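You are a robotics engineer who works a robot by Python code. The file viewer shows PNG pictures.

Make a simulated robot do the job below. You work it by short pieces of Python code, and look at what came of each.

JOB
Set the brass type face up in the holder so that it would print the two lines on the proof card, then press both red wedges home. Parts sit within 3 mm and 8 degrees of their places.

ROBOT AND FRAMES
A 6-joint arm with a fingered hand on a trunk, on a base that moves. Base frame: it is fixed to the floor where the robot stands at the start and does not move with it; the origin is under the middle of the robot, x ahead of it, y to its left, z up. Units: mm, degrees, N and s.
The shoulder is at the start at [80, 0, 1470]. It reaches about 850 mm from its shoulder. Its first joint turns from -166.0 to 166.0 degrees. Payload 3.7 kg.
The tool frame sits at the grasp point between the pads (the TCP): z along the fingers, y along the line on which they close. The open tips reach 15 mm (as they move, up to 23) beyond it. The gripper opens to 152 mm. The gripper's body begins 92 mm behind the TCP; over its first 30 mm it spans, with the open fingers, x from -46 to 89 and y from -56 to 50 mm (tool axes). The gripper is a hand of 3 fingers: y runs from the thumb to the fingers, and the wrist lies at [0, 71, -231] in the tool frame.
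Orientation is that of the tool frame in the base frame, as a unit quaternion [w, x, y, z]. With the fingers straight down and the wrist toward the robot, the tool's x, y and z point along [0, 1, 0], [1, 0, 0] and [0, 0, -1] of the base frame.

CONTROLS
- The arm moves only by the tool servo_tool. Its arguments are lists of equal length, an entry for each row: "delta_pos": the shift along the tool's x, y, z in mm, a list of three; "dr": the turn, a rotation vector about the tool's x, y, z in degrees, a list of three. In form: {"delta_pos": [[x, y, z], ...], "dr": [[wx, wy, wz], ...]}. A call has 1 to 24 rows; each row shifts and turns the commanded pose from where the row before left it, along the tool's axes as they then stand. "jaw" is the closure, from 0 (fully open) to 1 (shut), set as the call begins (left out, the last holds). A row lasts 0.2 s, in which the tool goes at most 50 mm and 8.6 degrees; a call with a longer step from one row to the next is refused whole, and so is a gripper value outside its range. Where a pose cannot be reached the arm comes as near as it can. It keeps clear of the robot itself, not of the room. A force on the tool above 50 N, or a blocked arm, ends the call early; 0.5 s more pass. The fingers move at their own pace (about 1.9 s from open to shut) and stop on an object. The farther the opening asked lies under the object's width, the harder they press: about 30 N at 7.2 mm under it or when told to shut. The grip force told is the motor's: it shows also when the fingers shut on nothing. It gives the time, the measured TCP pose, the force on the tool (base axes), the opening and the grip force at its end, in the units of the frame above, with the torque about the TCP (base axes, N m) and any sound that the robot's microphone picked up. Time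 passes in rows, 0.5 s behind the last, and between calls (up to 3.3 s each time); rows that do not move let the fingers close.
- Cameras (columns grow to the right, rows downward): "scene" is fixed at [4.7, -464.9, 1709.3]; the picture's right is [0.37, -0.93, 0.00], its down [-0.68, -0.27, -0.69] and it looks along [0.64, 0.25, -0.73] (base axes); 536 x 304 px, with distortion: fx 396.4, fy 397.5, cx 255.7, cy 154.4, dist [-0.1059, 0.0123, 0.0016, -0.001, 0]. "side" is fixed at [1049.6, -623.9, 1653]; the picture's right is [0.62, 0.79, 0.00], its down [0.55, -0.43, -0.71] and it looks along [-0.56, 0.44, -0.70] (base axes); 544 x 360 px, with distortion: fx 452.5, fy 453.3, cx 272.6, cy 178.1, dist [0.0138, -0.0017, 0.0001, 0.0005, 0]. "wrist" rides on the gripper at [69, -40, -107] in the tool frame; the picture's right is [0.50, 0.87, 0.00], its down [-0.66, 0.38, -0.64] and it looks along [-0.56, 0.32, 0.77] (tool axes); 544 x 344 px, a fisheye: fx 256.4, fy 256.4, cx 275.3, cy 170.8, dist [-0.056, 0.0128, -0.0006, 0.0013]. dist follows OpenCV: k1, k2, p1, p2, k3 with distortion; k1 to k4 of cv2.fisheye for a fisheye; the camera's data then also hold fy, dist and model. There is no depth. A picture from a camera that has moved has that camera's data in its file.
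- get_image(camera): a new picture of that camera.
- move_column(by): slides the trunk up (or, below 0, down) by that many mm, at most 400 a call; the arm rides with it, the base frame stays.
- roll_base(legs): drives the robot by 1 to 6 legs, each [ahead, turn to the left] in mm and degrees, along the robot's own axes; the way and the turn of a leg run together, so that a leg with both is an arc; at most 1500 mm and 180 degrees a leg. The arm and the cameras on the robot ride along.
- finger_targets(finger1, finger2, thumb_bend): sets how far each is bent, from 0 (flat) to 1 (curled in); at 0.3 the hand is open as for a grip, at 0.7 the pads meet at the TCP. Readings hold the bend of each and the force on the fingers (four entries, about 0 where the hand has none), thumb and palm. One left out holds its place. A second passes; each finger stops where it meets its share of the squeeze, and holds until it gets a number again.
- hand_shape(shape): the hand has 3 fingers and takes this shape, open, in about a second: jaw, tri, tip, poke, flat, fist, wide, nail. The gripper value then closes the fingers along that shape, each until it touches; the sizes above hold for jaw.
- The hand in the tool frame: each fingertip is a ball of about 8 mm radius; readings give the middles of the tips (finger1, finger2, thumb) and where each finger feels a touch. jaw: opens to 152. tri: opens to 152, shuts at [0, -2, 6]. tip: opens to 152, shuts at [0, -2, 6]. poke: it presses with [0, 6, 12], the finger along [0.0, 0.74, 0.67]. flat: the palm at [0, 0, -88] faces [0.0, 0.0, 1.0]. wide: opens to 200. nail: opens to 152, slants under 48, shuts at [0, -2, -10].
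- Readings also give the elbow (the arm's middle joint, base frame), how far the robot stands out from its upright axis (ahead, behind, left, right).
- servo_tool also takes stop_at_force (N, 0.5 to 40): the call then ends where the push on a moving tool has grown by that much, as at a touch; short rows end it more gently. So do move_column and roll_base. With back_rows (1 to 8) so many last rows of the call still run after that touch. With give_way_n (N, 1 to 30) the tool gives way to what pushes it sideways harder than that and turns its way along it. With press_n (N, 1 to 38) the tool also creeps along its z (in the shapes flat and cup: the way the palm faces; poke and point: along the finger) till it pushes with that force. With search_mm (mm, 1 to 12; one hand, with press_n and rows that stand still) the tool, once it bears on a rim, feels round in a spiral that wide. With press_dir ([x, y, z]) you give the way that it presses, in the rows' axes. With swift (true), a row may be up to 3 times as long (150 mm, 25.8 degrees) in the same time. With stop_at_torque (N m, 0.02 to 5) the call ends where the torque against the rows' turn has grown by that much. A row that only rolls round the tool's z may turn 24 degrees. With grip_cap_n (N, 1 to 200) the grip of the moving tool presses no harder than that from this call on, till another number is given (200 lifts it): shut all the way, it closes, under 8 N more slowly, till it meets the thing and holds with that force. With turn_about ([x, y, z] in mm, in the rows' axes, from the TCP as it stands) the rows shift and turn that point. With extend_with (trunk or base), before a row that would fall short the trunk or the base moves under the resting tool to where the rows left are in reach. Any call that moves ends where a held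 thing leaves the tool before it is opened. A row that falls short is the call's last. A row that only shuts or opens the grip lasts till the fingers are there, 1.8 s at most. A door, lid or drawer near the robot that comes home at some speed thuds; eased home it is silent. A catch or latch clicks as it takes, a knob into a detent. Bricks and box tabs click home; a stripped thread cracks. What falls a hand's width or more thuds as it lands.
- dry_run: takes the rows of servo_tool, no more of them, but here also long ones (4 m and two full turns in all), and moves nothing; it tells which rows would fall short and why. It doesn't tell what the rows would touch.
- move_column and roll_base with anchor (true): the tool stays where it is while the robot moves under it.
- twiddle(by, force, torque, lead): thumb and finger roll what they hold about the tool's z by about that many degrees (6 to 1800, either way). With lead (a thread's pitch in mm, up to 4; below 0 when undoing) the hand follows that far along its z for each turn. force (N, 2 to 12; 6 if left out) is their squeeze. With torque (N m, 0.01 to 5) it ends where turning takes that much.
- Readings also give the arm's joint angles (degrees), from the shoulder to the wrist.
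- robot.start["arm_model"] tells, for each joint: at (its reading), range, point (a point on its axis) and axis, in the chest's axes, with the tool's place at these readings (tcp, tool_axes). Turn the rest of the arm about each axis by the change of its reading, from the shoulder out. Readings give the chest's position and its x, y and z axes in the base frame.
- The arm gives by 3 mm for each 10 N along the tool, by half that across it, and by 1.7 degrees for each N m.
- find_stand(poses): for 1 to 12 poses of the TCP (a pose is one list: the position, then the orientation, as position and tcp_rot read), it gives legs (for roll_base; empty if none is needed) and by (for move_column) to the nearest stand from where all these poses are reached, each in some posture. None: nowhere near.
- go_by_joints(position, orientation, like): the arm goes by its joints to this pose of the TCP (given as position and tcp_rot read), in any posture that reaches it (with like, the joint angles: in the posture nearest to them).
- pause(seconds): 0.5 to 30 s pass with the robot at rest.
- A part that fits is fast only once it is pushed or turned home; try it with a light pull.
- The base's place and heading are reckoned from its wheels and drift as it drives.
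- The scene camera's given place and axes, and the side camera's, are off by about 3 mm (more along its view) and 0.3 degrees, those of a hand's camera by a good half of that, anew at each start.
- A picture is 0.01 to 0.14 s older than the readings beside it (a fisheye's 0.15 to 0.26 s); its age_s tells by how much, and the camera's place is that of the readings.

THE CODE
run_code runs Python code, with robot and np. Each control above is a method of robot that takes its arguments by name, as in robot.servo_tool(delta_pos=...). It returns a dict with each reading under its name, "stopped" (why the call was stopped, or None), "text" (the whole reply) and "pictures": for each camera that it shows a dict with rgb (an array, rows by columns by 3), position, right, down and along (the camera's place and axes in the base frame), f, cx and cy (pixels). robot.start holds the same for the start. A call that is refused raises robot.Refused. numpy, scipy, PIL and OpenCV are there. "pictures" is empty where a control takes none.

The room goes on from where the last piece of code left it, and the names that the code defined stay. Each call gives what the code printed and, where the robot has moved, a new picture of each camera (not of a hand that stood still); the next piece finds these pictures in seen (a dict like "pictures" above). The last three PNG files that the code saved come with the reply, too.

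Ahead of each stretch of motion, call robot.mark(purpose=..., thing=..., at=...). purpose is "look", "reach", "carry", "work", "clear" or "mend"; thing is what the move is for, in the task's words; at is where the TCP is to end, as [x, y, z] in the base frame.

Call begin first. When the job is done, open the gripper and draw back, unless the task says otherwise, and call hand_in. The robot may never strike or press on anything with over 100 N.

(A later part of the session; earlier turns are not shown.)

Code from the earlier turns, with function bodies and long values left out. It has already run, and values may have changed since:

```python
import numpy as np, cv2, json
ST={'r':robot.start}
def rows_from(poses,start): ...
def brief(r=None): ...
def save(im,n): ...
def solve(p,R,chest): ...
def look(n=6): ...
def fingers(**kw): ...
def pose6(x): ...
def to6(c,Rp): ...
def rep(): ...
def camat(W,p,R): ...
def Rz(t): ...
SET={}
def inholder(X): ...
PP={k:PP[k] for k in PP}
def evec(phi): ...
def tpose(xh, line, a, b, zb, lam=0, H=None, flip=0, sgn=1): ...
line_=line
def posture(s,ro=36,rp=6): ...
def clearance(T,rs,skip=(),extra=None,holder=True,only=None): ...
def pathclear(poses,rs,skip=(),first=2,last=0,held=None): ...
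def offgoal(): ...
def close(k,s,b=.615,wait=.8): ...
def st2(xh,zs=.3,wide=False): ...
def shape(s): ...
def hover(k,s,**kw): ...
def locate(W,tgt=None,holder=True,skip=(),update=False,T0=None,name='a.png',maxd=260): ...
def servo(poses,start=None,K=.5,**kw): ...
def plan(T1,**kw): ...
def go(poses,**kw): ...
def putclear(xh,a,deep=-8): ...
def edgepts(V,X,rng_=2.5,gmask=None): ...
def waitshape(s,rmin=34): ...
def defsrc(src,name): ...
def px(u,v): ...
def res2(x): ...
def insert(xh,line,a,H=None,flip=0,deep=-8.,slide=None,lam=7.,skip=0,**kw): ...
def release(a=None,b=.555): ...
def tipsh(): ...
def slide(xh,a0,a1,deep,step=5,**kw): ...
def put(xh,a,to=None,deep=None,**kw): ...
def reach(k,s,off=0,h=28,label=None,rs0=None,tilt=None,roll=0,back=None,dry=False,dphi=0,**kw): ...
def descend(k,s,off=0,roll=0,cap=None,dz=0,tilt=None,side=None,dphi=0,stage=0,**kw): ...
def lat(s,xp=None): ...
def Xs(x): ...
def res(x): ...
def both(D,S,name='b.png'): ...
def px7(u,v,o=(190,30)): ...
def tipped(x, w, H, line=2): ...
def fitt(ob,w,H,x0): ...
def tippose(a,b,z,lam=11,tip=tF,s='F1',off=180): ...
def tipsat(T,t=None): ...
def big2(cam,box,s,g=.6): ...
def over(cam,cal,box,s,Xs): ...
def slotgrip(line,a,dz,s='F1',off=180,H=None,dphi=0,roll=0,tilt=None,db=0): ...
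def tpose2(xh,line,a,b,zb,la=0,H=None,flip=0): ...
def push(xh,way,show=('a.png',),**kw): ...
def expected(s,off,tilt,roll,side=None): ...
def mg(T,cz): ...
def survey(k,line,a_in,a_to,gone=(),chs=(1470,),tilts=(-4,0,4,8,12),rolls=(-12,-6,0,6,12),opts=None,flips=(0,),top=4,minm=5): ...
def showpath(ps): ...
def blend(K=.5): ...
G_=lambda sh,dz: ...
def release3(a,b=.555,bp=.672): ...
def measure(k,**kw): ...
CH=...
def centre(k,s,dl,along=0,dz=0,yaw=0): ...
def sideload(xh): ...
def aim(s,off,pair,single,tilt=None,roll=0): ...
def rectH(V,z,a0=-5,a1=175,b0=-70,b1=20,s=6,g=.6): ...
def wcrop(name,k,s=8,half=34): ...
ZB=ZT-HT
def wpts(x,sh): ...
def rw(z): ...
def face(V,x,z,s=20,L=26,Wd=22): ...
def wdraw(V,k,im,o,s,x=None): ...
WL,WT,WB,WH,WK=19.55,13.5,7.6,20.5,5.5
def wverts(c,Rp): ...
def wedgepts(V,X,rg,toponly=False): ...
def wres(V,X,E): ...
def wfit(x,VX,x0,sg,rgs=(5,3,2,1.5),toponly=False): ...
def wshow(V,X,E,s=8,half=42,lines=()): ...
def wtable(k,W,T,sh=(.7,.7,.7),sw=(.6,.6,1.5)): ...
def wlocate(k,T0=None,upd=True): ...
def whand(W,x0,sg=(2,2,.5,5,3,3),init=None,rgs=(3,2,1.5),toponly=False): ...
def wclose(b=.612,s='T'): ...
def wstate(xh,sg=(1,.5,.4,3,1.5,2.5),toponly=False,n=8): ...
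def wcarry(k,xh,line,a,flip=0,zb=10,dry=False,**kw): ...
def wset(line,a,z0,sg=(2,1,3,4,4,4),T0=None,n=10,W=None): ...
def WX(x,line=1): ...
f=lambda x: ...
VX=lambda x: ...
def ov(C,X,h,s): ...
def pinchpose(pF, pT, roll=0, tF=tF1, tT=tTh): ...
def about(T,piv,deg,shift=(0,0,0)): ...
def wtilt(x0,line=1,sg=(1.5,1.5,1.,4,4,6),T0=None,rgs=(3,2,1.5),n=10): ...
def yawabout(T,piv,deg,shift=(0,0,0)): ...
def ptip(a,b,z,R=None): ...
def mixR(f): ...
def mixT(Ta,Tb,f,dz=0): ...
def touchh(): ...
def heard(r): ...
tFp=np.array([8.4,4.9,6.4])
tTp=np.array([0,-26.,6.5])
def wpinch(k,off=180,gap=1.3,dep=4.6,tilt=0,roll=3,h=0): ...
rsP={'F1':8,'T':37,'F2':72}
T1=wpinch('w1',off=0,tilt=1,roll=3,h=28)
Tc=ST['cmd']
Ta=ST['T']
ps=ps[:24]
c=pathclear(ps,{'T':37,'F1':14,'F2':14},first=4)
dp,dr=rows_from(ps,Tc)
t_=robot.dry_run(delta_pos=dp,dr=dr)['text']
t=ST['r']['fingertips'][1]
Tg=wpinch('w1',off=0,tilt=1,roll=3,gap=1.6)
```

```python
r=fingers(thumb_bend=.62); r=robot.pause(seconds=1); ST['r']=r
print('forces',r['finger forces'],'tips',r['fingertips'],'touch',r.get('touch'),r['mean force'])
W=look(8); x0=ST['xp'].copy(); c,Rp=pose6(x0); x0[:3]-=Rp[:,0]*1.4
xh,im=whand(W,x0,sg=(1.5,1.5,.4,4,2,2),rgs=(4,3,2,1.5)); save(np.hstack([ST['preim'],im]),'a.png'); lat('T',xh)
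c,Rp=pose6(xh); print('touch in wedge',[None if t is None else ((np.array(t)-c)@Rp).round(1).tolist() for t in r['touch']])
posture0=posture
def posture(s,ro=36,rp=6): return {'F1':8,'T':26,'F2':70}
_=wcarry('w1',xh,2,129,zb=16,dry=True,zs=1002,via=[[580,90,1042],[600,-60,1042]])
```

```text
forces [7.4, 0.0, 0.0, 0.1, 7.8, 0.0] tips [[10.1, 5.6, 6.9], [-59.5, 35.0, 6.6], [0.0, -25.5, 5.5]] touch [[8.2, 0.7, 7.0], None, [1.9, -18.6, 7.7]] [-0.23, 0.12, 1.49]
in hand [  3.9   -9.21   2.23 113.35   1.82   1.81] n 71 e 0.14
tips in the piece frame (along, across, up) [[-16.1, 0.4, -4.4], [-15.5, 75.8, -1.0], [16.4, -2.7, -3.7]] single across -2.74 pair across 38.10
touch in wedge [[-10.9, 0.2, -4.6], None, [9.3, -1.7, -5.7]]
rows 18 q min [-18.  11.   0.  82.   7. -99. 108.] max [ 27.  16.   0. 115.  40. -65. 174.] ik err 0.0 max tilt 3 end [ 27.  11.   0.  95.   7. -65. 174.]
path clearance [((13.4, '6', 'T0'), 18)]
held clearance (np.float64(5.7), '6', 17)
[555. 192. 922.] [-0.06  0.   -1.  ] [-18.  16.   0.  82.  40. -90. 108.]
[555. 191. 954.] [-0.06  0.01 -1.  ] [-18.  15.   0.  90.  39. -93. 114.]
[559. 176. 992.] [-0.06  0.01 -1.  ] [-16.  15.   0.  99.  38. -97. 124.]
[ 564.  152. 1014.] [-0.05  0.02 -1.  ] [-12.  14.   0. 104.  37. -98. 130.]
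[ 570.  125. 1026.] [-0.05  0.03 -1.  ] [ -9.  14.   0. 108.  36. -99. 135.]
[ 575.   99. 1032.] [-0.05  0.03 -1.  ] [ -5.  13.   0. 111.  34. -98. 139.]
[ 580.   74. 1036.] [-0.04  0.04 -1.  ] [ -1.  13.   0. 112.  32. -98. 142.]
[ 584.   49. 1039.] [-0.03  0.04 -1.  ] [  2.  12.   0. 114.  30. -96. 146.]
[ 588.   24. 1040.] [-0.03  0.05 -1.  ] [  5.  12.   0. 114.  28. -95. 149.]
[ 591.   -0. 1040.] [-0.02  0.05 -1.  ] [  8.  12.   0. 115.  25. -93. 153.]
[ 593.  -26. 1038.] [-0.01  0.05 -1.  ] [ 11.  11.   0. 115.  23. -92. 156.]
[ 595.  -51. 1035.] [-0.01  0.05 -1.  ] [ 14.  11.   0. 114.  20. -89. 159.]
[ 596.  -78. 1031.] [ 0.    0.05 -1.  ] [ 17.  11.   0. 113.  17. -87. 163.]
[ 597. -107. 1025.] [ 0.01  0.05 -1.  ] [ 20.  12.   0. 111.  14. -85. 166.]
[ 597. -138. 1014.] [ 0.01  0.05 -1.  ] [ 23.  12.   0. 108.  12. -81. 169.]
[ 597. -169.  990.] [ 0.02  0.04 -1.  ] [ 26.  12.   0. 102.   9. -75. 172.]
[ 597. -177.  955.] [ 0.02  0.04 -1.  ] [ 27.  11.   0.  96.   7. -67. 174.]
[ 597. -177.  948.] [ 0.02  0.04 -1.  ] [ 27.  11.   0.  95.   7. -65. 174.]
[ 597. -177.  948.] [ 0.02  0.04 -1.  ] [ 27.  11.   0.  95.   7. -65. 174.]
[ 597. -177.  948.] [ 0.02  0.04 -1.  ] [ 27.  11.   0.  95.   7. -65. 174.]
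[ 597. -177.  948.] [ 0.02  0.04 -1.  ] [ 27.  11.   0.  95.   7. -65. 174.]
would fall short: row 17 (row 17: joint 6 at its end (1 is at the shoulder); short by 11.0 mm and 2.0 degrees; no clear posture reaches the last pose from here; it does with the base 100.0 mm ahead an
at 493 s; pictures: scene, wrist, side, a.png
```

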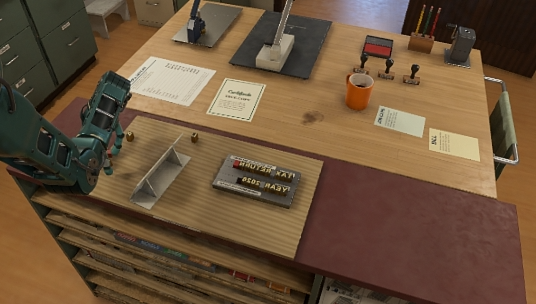

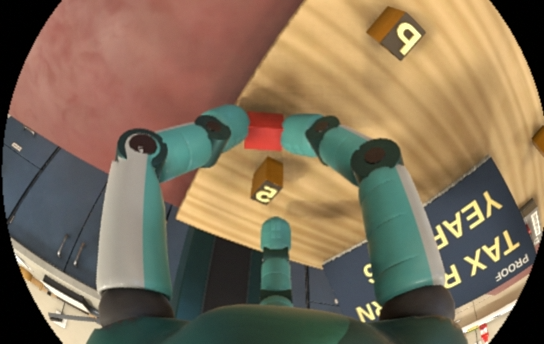

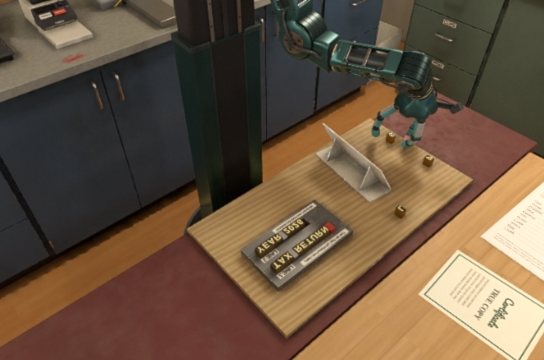

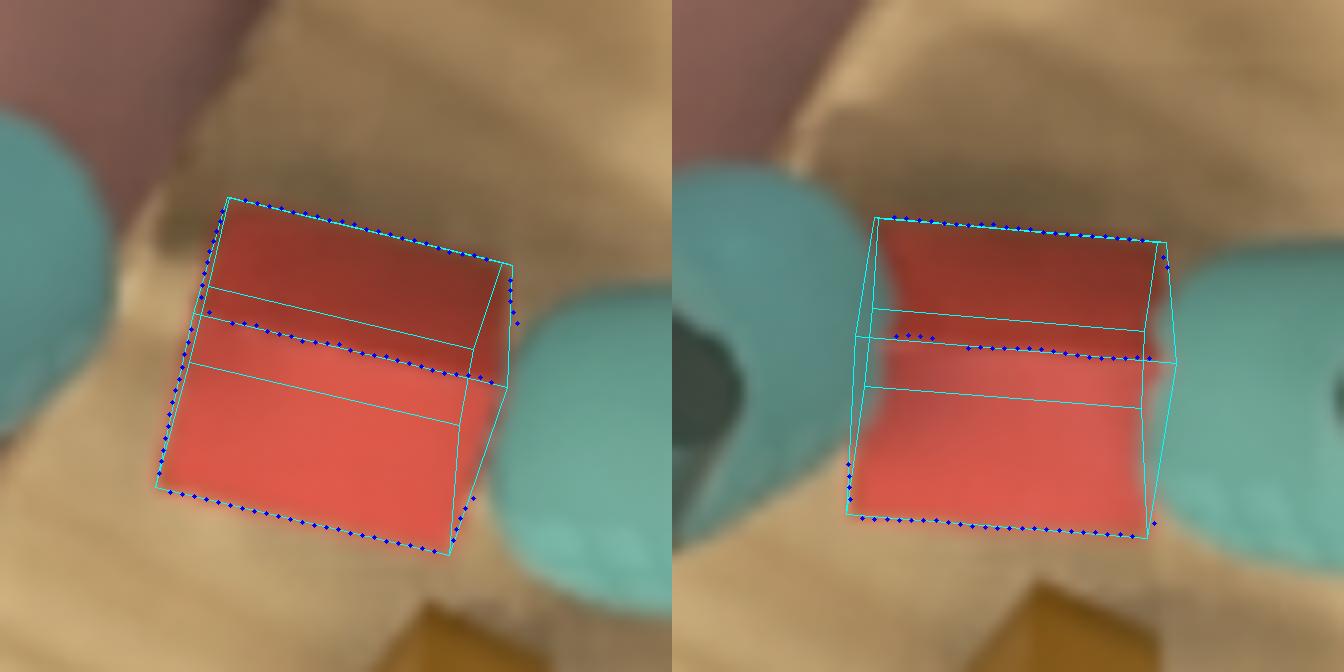

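```python
for cz in (1480,1440,1400,1360,1320,1280):
    print(cz,[(mg(tpose(xh,2,129,0,z,l,WH,0),cz)) for z,l in((15,2.5),(0,7),(-6,0))],mg(ST['T'],cz),solve(*tpose(xh,2,129,0,-6,0,WH,0),np.array([CH[0],0,cz]))[0].round(0))
for yw in (113,110,107,104):
    x_=xh.copy(); x_[3]=yw; print(yw,[(mg(tpose(x_,2,129,0,z,l,WH,0),1470)) for z,l in((15,2.5),(0,7),(-6,0))])
```

```text
1480 [(-1, 173), (0, 171), (-2, 174)] (28, 105) [ 26.  12.   0.  87.   5. -61. 174.]
1440 [(-2, 174), (0, 172), (-3, 175)] (21, 110) [ 26.  13.   0.  95.   5. -69. 175.]
1400 [(-3, 175), (-2, 174), (-3, 175)] (15, 116) [ 26.  14.   0. 101.   5. -78. 176.]
1360 [(-4, 176), (-3, 175), (-4, 176)] (9, 121) [ 26.  17.   0. 107.   5. -86. 177.]
1320 [(-5, 177), (-5, 177), (-5, 177)] (3, 127) [ 26.  20.   0. 111.   5. -94. 177.]
1280 [(-6, 178), (-6, 178), (-5, 177)] (-1, 133) [  26.   24.    0.  115.    5. -101.  178.]
113 [(-1, 173), (0, 171), (-2, 174)]
110 [(2, 169), (5, 166), (1, 170)]
107 [(5, 166), (9, 162), (5, 166)]
104 [(9, 162), (13, 158), (9, 162)]
at 493 s; pictures: none, as the robot has not moved
```

```python
p,R=ST['T']; c,Rp=pose6(xh); cw=p+R@c; Rw=R@Rp; PP['w1']=[cw[0],cw[1],np.degrees(np.arctan2(Rw[1,0],Rw[0,0]))]; print(PP['w1'])
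e=evec(PP['w1'][2]); pv=cw-e*6; Q=Rz(13); Tg=(pv+Q@(p-pv)-e*2.0,Q@R); print(clearance(Tg,{'F1':9,'T':33,'F2':70},('w1',))[:2],mg(Tg,1470))
robot.mark(purpose='mend',thing='red wedge',at=Tg[0].round(1).tolist())
r=fingers(thumb_bend=.57); print(r['fingertips'],r['finger forces'])
ps=[(p-e*1.6,R)]+line_(p-e*2,R,*Tg,[.5,1]); r=servo(ps+[Tg]*3,start=(p,R)); print(r['finger forces'],r['stopped'],r['fingertips'])
W=look(8); T=locate(W,None,name=None,T0=ST['cmd'],skip=('L',),holder=False)
x,T,im=wtable('w1',W,T,sh=(.5,.5,.5),sw=(2,2,6)); PP['w1']=list(x); ST['T']=T; ST['preim']=im; save(im,'a.png'); p,R=T; ST['xp']=to6(R.T@(np.r_[x[:2],ZB+WH]-p),R.T@Rz(x[2])); print(ST['xp']); lat('T')
```

```text
[np.float64(558.0719137697233), np.float64(201.83322550614233), np.float64(117.69969330567807)]
[(21.7, '5', 'F10'), (35.1, 'P', 'F11')] (19, 95)
[[7.4, 4.7, 7.1], [-59.5, 35.0, 6.6], [-0.1, -35.4, 5.9]] [0.1, 0.0, 0.0, 0.0, 0.0, 0.0]
[0.0, 0.1, 0.0, 0.0, 0.1, 0.0] None [[7.4, 4.7, 7.1], [-59.5, 35.0, 6.6], [-0.1, -35.4, 5.9]]
shift [ 1.73 -0.58  0.81  0.04  0.04  0.08] holder pts 0
w1 [557.41 202.95 103.22] hand shift [ 0.04 -0.07 -0.11  0.   -0.01  0.01] n 66 e 0.09
[  3.08 -13.98   2.41  85.71  -0.45   3.35]
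tips in the piece frame (along, across, up) [[-18.3, -5.4, -5.1], [-53.5, 58.9, -0.9], [21.1, 5.0, -3.1]] single across 4.97 pair across 26.74
at 496 s; pictures: scene, wrist, side, a.png
```

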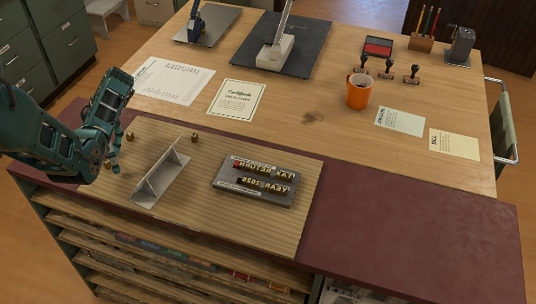

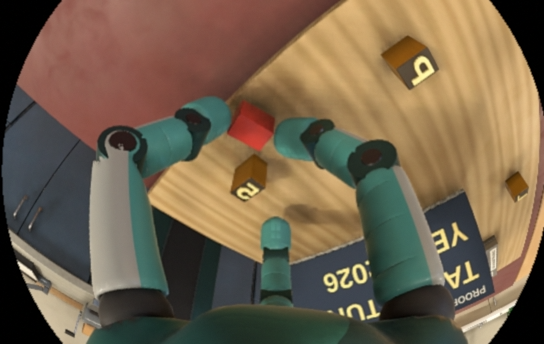

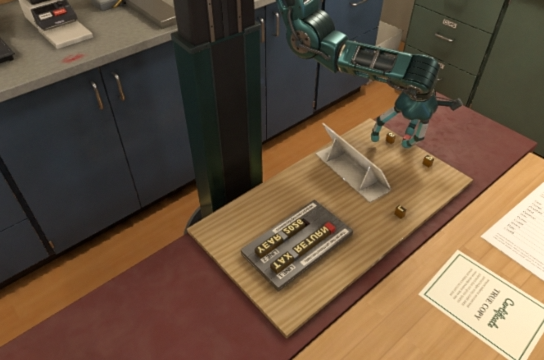

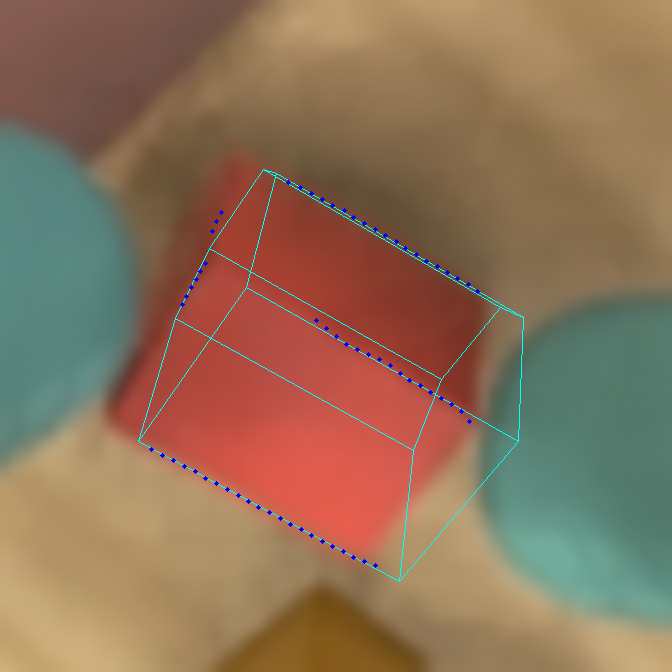

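```python
e=evec(PP['w1'][2]); PP['w1'][0]+=e[0]*2.6; PP['w1'][1]+=e[1]*2.6
x,T,im=wtable('w1',ST['W'],ST['T'],sh=(.3,.3,.3),sw=(1.5,1.5,4)); PP['w1']=list(x); ST['T']=T; save(im,'b.png')
e=evec(x[2]); n_=evec(x[2]+90); c=np.array([x[0],x[1],ZB+WH-4.6])
Tg=pinchpose(inholder((c-e*18.7-n_*1.2)[None])[0],inholder((c+e*15.5+n_*1.6+[0,0,.5])[None])[0],3,tF=np.array([7.7,4.5,6.4]),tT=np.array([0,-29,6.4]))
p,R=Tg; xe=to6(R.T@(np.r_[x[:2],ZB+WH]-p),R.T@Rz(x[2])); print(xe.round(1),(p-T[0]).round(1),clearance(Tg,{'F1':9,'T':35,'F2':70},('w1',))[:2])
if 96<xe[3]<100.5:
    r=servo(line_(*T,*Tg,[.5,1])+[Tg]*3,start=blend(.7),grip_cap_n=6); print(r['finger forces'],r['stopped'])
    ST['goal']=Tg; ST['e']=e; wlocate('w1',T0=ST['cmd']); offgoal(); L=lat('T')
```

```text
w1 [556.74 205.53 103.04] hand shift [ 0.   -0.    0.09  0.03 -0.01  0.  ] n 89 e 0.12
[  3.6 -13.8   2.1  98.2  -0.1   3.1] [-4.4  2.7 -0.3] [(18.4, '5', 'F10'), (40.3, 'P', 'F11')]
[0.0, 0.0, 0.0, 0.0, 0.1, 0.0] None
shift [ 0.31  0.55  0.14  0.   -0.    0.01] holder pts 0
refs ['5']
w1 [556.74 205.67 104.24] hand shift [-0.   -0.56 -0.07  0.02  0.01 -0.01] n 99 e 0.13
tool [554.75 191.42 916.14] yaw -85.21 off cmd [ 0.31 -0.02  0.06] [ 0.03  0.01 -0.  ]
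in tool [  3.3  -14.03   2.15  99.44  -0.17   3.12]
hand off its goal: toward single -0.09, across 0.30, up 0.06
tips in the piece frame (along, across, up) [[-19.1, -0.7, -5.2], [-38.0, 70.1, -1.2], [21.7, 0.0, -3.5]] single across 0.04 pair across 34.72
at 497 s; pictures: scene, wrist, side, b.png, a.png
```

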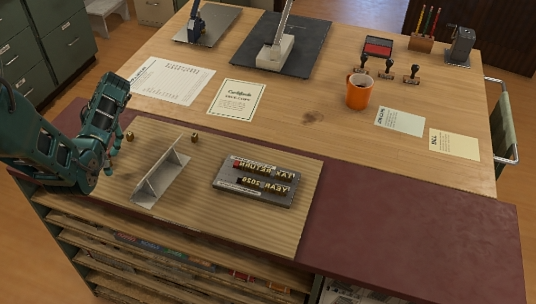

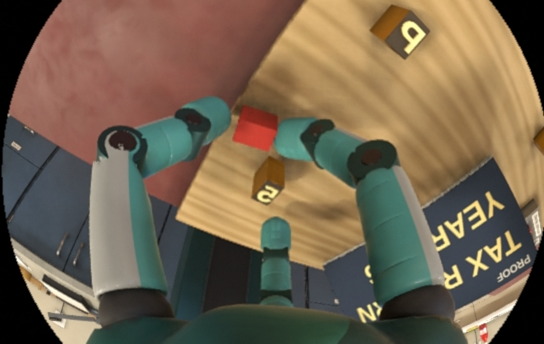

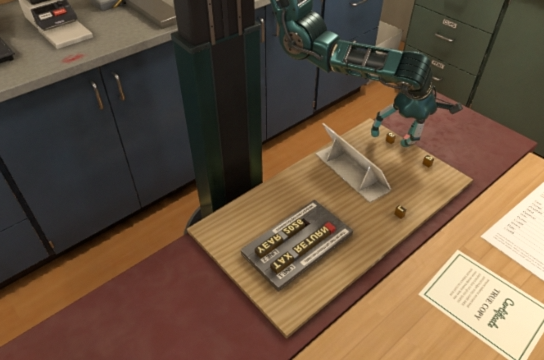

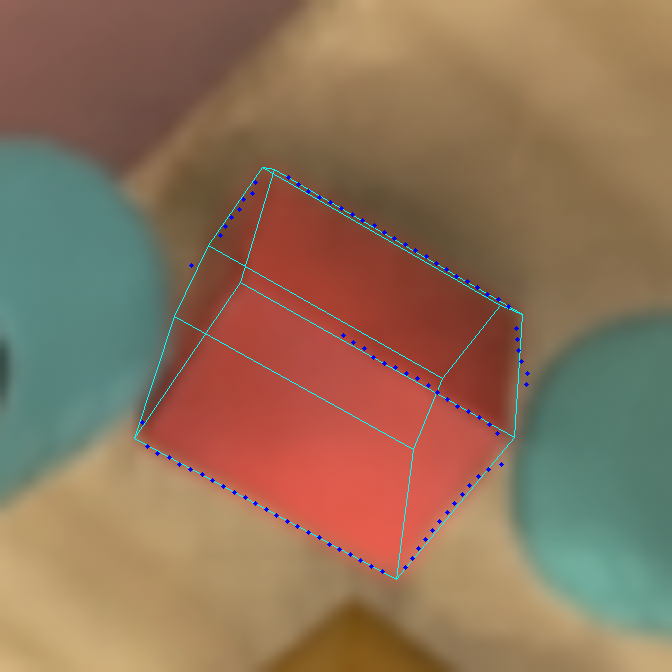

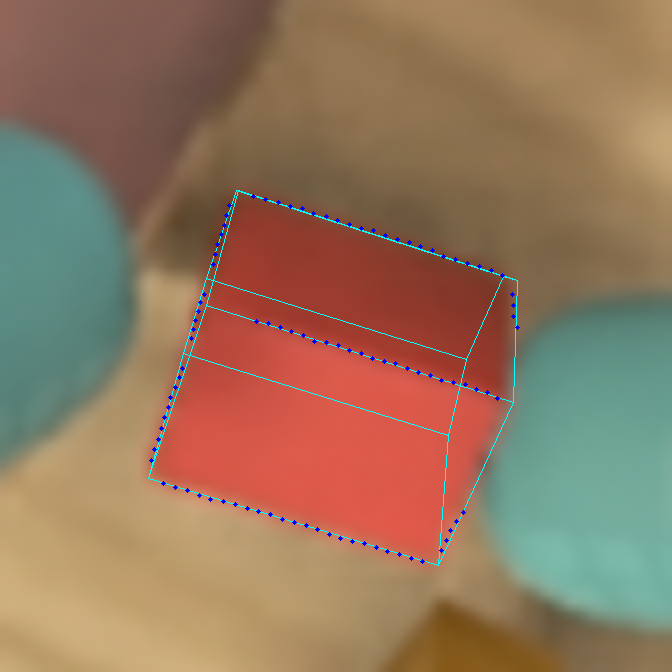

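```python
r=fingers(thumb_bend=.607); r=robot.pause(seconds=1.2); ST['r']=r
print('forces',r['finger forces'],'tips',r['fingertips'],'touch',r.get('touch'),r['mean force'])
W=look(8); x0=ST['xp'].copy(); c,Rp=pose6(x0); x0[:3]-=Rp[:,0]*3.2; x0[3]+=5
xh,im=whand(W,x0,sg=(1.5,1.5,.4,5,2,2),rgs=(4,3,2,1.5)); save(np.hstack([ST['preim'],im]),'a.png'); lat('T',xh)
c,Rp=pose6(xh); print('touch in wedge',[None if t is None else ((np.array(t)-c)@Rp).round(1).tolist() for t in r['touch']])
print([(mg(tpose(xh,2,129,0,z,l,WH,0),1470)) for z,l in((15,2.5),(0,7),(-6,0))])
_=wcarry('w1',xh,2,129,zb=16,dry=True,zs=1002,via=[[580,90,1042],[600,-60,1042]])
```

```text
forces [2.5, 0.1, 0.0, 0.1, 2.6, 0.1] tips [[8.4, 4.2, 6.7], [-59.5, 35.0, 6.6], [0.8, -27.6, 6.1]] touch [[6.0, -2.8, 6.2], None, [1.6, -20.7, 5.2]] [0.06, -0.06, -0.06]
in hand [  3.64 -11.72   1.53 103.94   2.78   1.96] n 74 e 0.16
tips in the piece frame (along, across, up) [[-16.8, -0.6, -4.5], [-30.2, 72.7, -0.6], [15.9, -0.8, -5.2]] single across -0.85 pair across 36.05
touch in wedge [[-9.4, 0.1, -4.3], None, [9.1, -0.0, -4.0]]
[(9, 162), (13, 158), (9, 162)]
rows 17 q min [ -18.   12.    0.   82.   14. -100.  108.] max [ 29.  16.   0. 113.  40. -68. 163.] ik err 0.0 max tilt 3 end [ 29.  12.   0.  94.  14. -68. 163.]
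path clearance [((12.8, '6', 'T0'), 17)]
held clearance (np.float64(5.7), '6', 16)
[554. 193. 923.] [-0.06  0.   -1.  ] [-18.  16.   0.  82.  40. -90. 108.]
[555. 191. 955.] [-0.06  0.   -1.  ] [-18.  15.   0.  90.  40. -94. 114.]
[559. 175. 994.] [-0.06  0.01 -1.  ] [-16.  15.   0.  99.  39. -98. 123.]
[ 565.  148. 1016.] [-0.06  0.02 -1.  ] [ -12.   15.    0.  104.   38. -100.  129.]
[ 571.  119. 1027.] [-0.05  0.02 -1.  ] [  -8.   14.    0.  108.   37. -100.  134.]
[ 577.   91. 1033.] [-0.05  0.03 -1.  ] [  -4.   14.    0.  110.   35. -100.  137.]
[ 582.   64. 1037.] [-0.05  0.03 -1.  ] [  0.  13.   0. 112.  33. -99. 140.]
[ 586.   37. 1039.] [-0.04  0.04 -1.  ] [  4.  13.   0. 113.  32. -98. 144.]
[ 589.   10. 1040.] [-0.04  0.04 -1.  ] [  7.  13.   0. 113.  29. -96. 147.]
[ 592.  -17. 1039.] [-0.03  0.04 -1.  ] [ 11.  13.   0. 113.  27. -95. 150.]
[ 594.  -45. 1036.] [-0.02  0.05 -1.  ] [ 14.  12.   0. 113.  25. -93. 152.]
[ 595.  -73. 1032.] [-0.02  0.05 -1.  ] [ 17.  12.   0. 112.  22. -90. 155.]
[ 595. -104. 1026.] [-0.01  0.05 -1.  ] [ 21.  13.   0. 110.  20. -88. 158.]
[ 595. -137. 1014.] [-0.01  0.05 -1.  ] [ 25.  13.   0. 107.  18. -84. 160.]
[ 594. -170.  989.] [-0.    0.05 -1.  ] [ 28.  13.   0. 101.  15. -77. 162.]
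[ 593. -178.  954.] [ 0.    0.04 -1.  ] [ 29.  12.   0.  95.  14. -69. 163.]
[ 593. -178.  947.] [ 0.    0.04 -1.  ] [ 29.  12.   0.  94.  14. -68. 163.]
[ 593. -178.  947.] [ 0.    0.04 -1.  ] [ 29.  12.   0.  94.  14. -68. 163.]
[ 593. -178.  947.] [ 0.    0.04 -1.  ] [ 29.  12.   0.  94.  14. -68. 163.]
[ 593. -178.  947.] [ 0.    0.04 -1.  ] [ 29.  12.   0.  94.  14. -68. 163.]
every row is in reach
fingertips at the last pose, as now bent (base frame): [[588.0, -185.0, 942.0], [571.0, -113.0, 945.0], [621.0, -184.0, 942.0]]
at 499 s; pictures: scene, wrist, side, a.png
```

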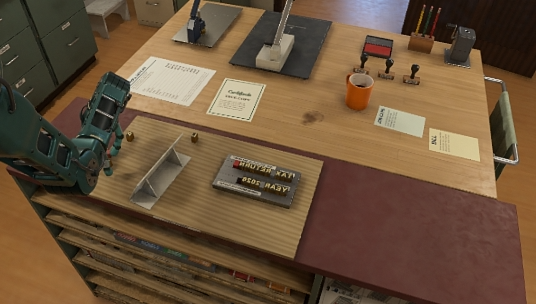

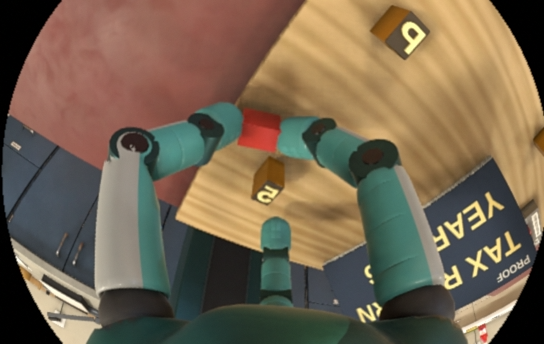

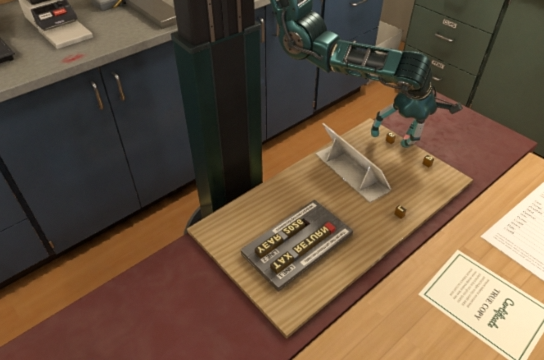

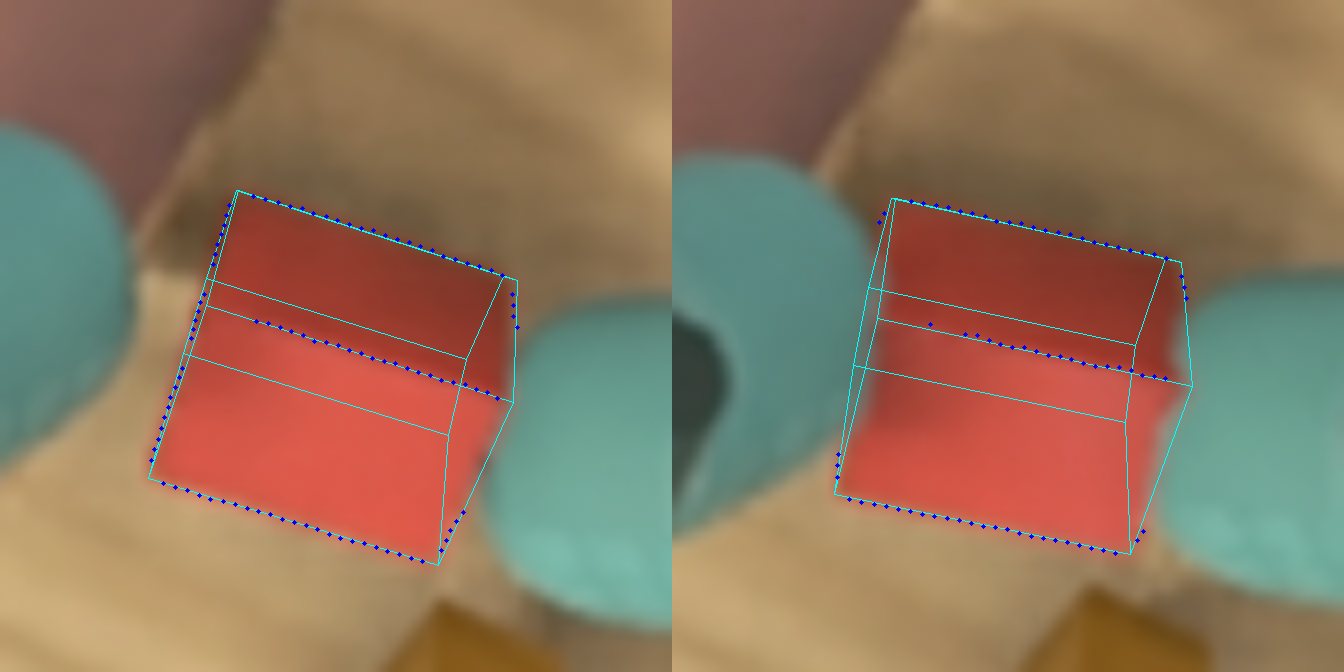

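```python
xh=wcarry('w1',xh,2,129,zb=16,zs=1002,via=[[580,90,1042],[600,-60,1042]]); print(heard(ST['r']))
V=camat(ST['W'],*ST['T']); print(inholder(V['position'][None]).round(0))
```

```text
rows 17 q min [ -18.   12.    0.   82.   14. -100.  108.] max [ 29.  16.   0. 113.  40. -68. 163.] ik err 0.0 max tilt 3 end [ 29.  12.   0.  94.  14. -68. 163.]
path clearance [((12.8, '6', 'T0'), 17)]
held clearance (np.float64(5.7), '6', 16)
forces [2.5, 0.0, 0.0, 0.0, 2.5, 0.1] tips [[8.4, 4.2, 6.7], [-59.5, 35.0, 6.6], [0.8, -27.6, 6.1]] None
in hand [  3.85 -11.88   1.45 104.41   1.43   1.7 ] n 64 e 0.14
loc 184 med px 0.23 shift [-1.03  1.19  0.51  0.01  0.07  0.01]
tool [ 592.72 -177.05  948.23] yaw 168.92 off cmd [-0.68  1.4   0.94] [ 0.05 -0.01  0.05]
top [130.2 -48.7  37.5] foot [[134.3, -38.4, 17.2], [126.7, -38.4, 17.2], [126.5, -58.1, 16.7], [134.1, -58.2, 16.8]]
top a,b,z [130.19 -48.73  37.48] bottom [130.41 -48.28  16.99] heading 0.5 lean a -0.6 b -1.3
tips [[129.9, -65.4, 32.1], [203.1, -79.1, 35.5], [129.6, -32.7, 32.9]]
[]
[[ 57. -38. 142.]]
at 504 s; pictures: scene, wrist, side, a.png
```

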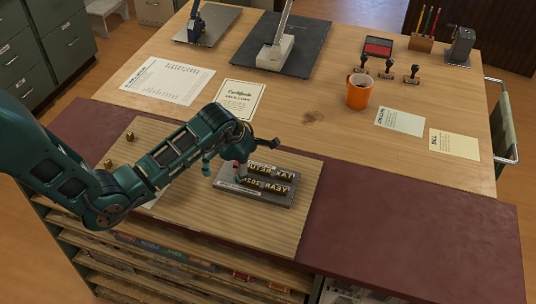

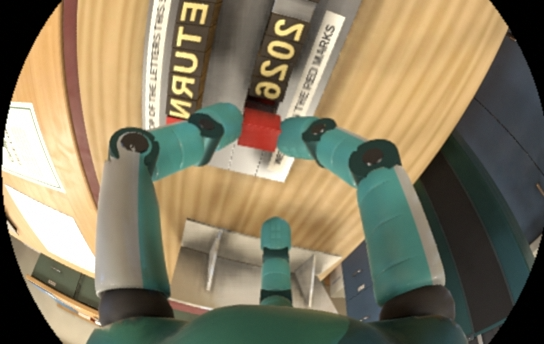

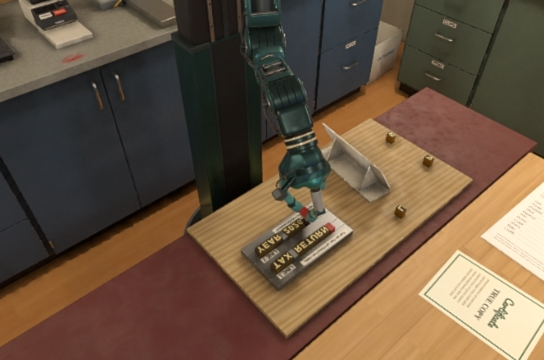

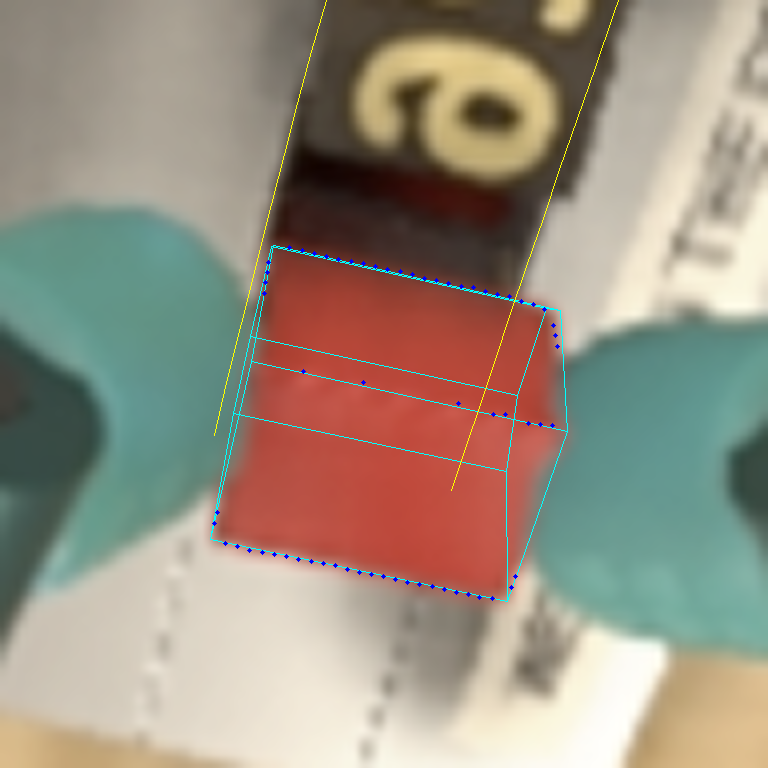

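```python
xh0=xh.copy()
ps=[tpose(xh0,2,a,b,z,l,WH,0) for a,b,z,l in ((129.1,.8,11.5,4),(128.8,1.2,6.5,6),(128.7,1.3,3.2,7))]
r=servo(ps+[ps[-1]]*3,stop_at_force=3); print(r.get('mean force'),r['finger forces'],r['stopped'],touchh())
xh=wstate(xh0,sg=(.7,.7,.3,3,1.5,2),toponly=True)
V=camat(ST['W'],*ST['T']); print(inholder(V['position'][None]).round(0)); save(np.vstack([rectH(V,z,a0=100,a1=160,b0=-66,b1=-30,s=12) for z in (0,12)]),'b.png')
```

```text
[0.03, -0.08, 0.02] [2.5, 0.0, 0.1, 0.0, 2.5, 0.0] None [[129.1, -59.2, 18.2], None, [129.1, -38.6, 20.3]]
in hand [  3.68 -12.03   1.43 106.07   1.49   1.73] n 49 e 0.15
loc 211 med px 0.22 shift [ 0.09  0.09 -0.1   0.    0.16  0.04]
tool [ 593.51 -177.93  933.72] yaw 168.29 off cmd [1.17 0.51 0.57] [-0.05  0.1  -0.01]
top [129.3 -47.8  24.1] foot [[133.3, -35.6, 5.0], [125.7, -35.4, 5.0], [125.2, -55.0, 2.6], [132.8, -55.2, 2.6]]
top a,b,z [129.28 -47.76  24.14] bottom [129.25 -45.28   3.79] heading 1.7 lean a 0.1 b -6.9
tips [[128.9, -64.0, 17.1], [202.3, -77.2, 18.4], [128.4, -31.6, 21.1]]
[[ 57. -48. 130.]]
at 505 s; pictures: scene, wrist, side, a.png, b.png
```

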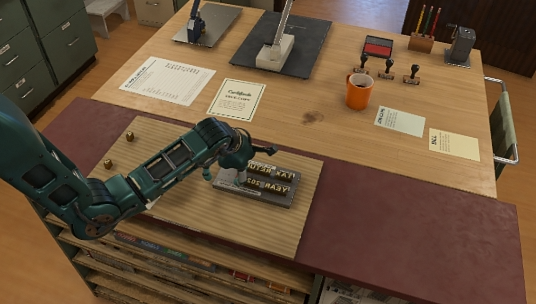

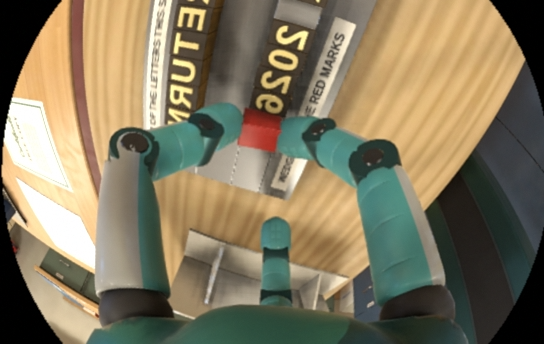

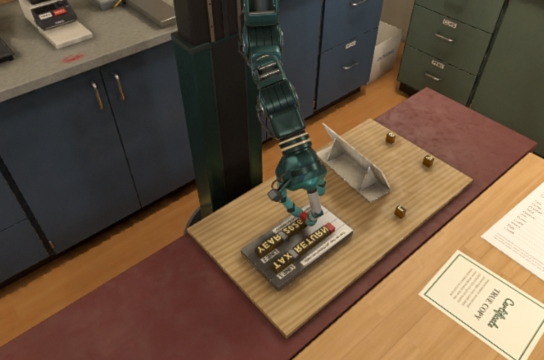

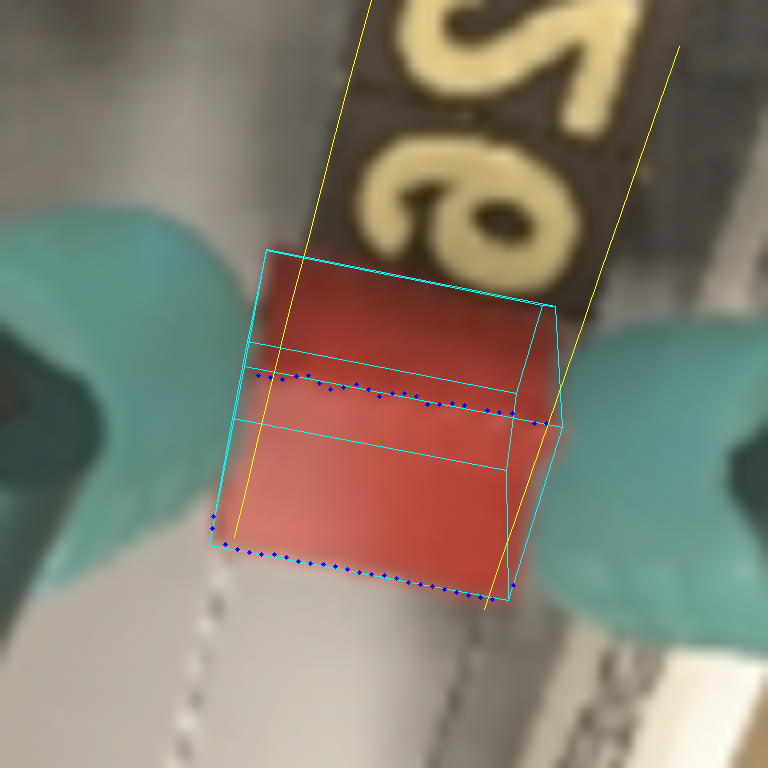

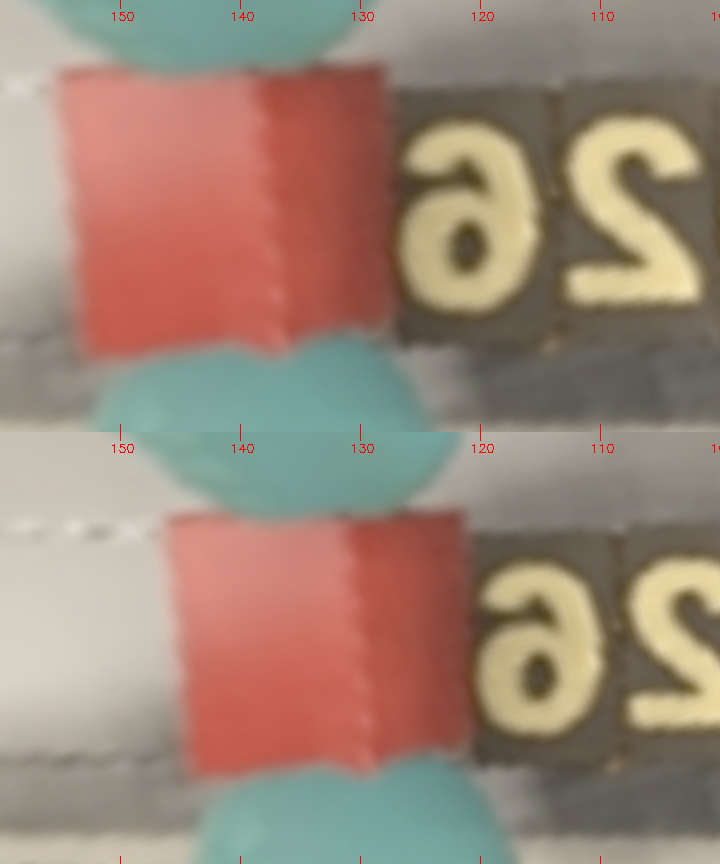

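```python
xx=xh0.copy(); xx[3]=105.2
path=[(1.4,1.4,7),(1.2,-.4,7),(.3,-.8,7),(-.6,-1.1,7),(-1.2,-1.9,7),(-1.1,-3.3,4.5),(-.7,-4.9,2),(-.3,-5.9,.3)]
ps=[tpose(xx,2,128.8,b,z,l,WH,0) for b,z,l in path]
r=servo(ps+[ps[-1]]*3,K=.7,start=line_(*ST['cmd'],*ST['T'],[.75])[0],stop_at_force=4.5); print(r.get('mean force'),r['force'],r['finger forces'],r['stopped'],heard(r))
xh=wstate(xx,sg=(1,1,1,3,3,3),toponly=True); print(touchh())
V=camat(ST['W'],*ST['T']); print(inholder(V['position'][None]).round(0)); save(np.vstack([rectH(V,z,a0=100,a1=160,b0=-66,b1=-30,s=12) for z in (0,12)]),'b.png')
```

```text
[1.05, 0.25, 0.09] [1.7, 0.6, -0.5] [2.5, 0.0, 0.0, 0.1, 3.6, 0.0] None []
in hand [  4.22 -11.76   1.93 106.78   2.25   2.05] n 50 e 0.10
loc 229 med px 0.15 shift [ 0.84  1.89 -0.03  0.31 -0.01  0.12]
tool [ 592.87 -178.24  924.99] yaw 167.85 off cmd [-0.48 -0.1  -0.46] [ 0.37 -0.39  0.28]
top [128.5 -49.   13.7] foot [[132.5, -38.7, -6.6], [124.9, -38.5, -6.5], [124.3, -58.2, -7.0], [131.9, -58.5, -7.1]]
top a,b,z [128.48 -49.    13.69] bottom [128.41 -48.49  -6.81] heading 1.9 lean a 0.2 b -1.4
tips [[129.5, -66.1, 8.9], [202.2, -77.8, 12.2], [128.9, -33.3, 9.1]]
[[129.2, -58.3, 10.0], None, [128.2, -39.2, 8.3]]
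[[ 56. -38. 119.]]
at 507 s; pictures: scene, wrist, side, a.png, b.png
```

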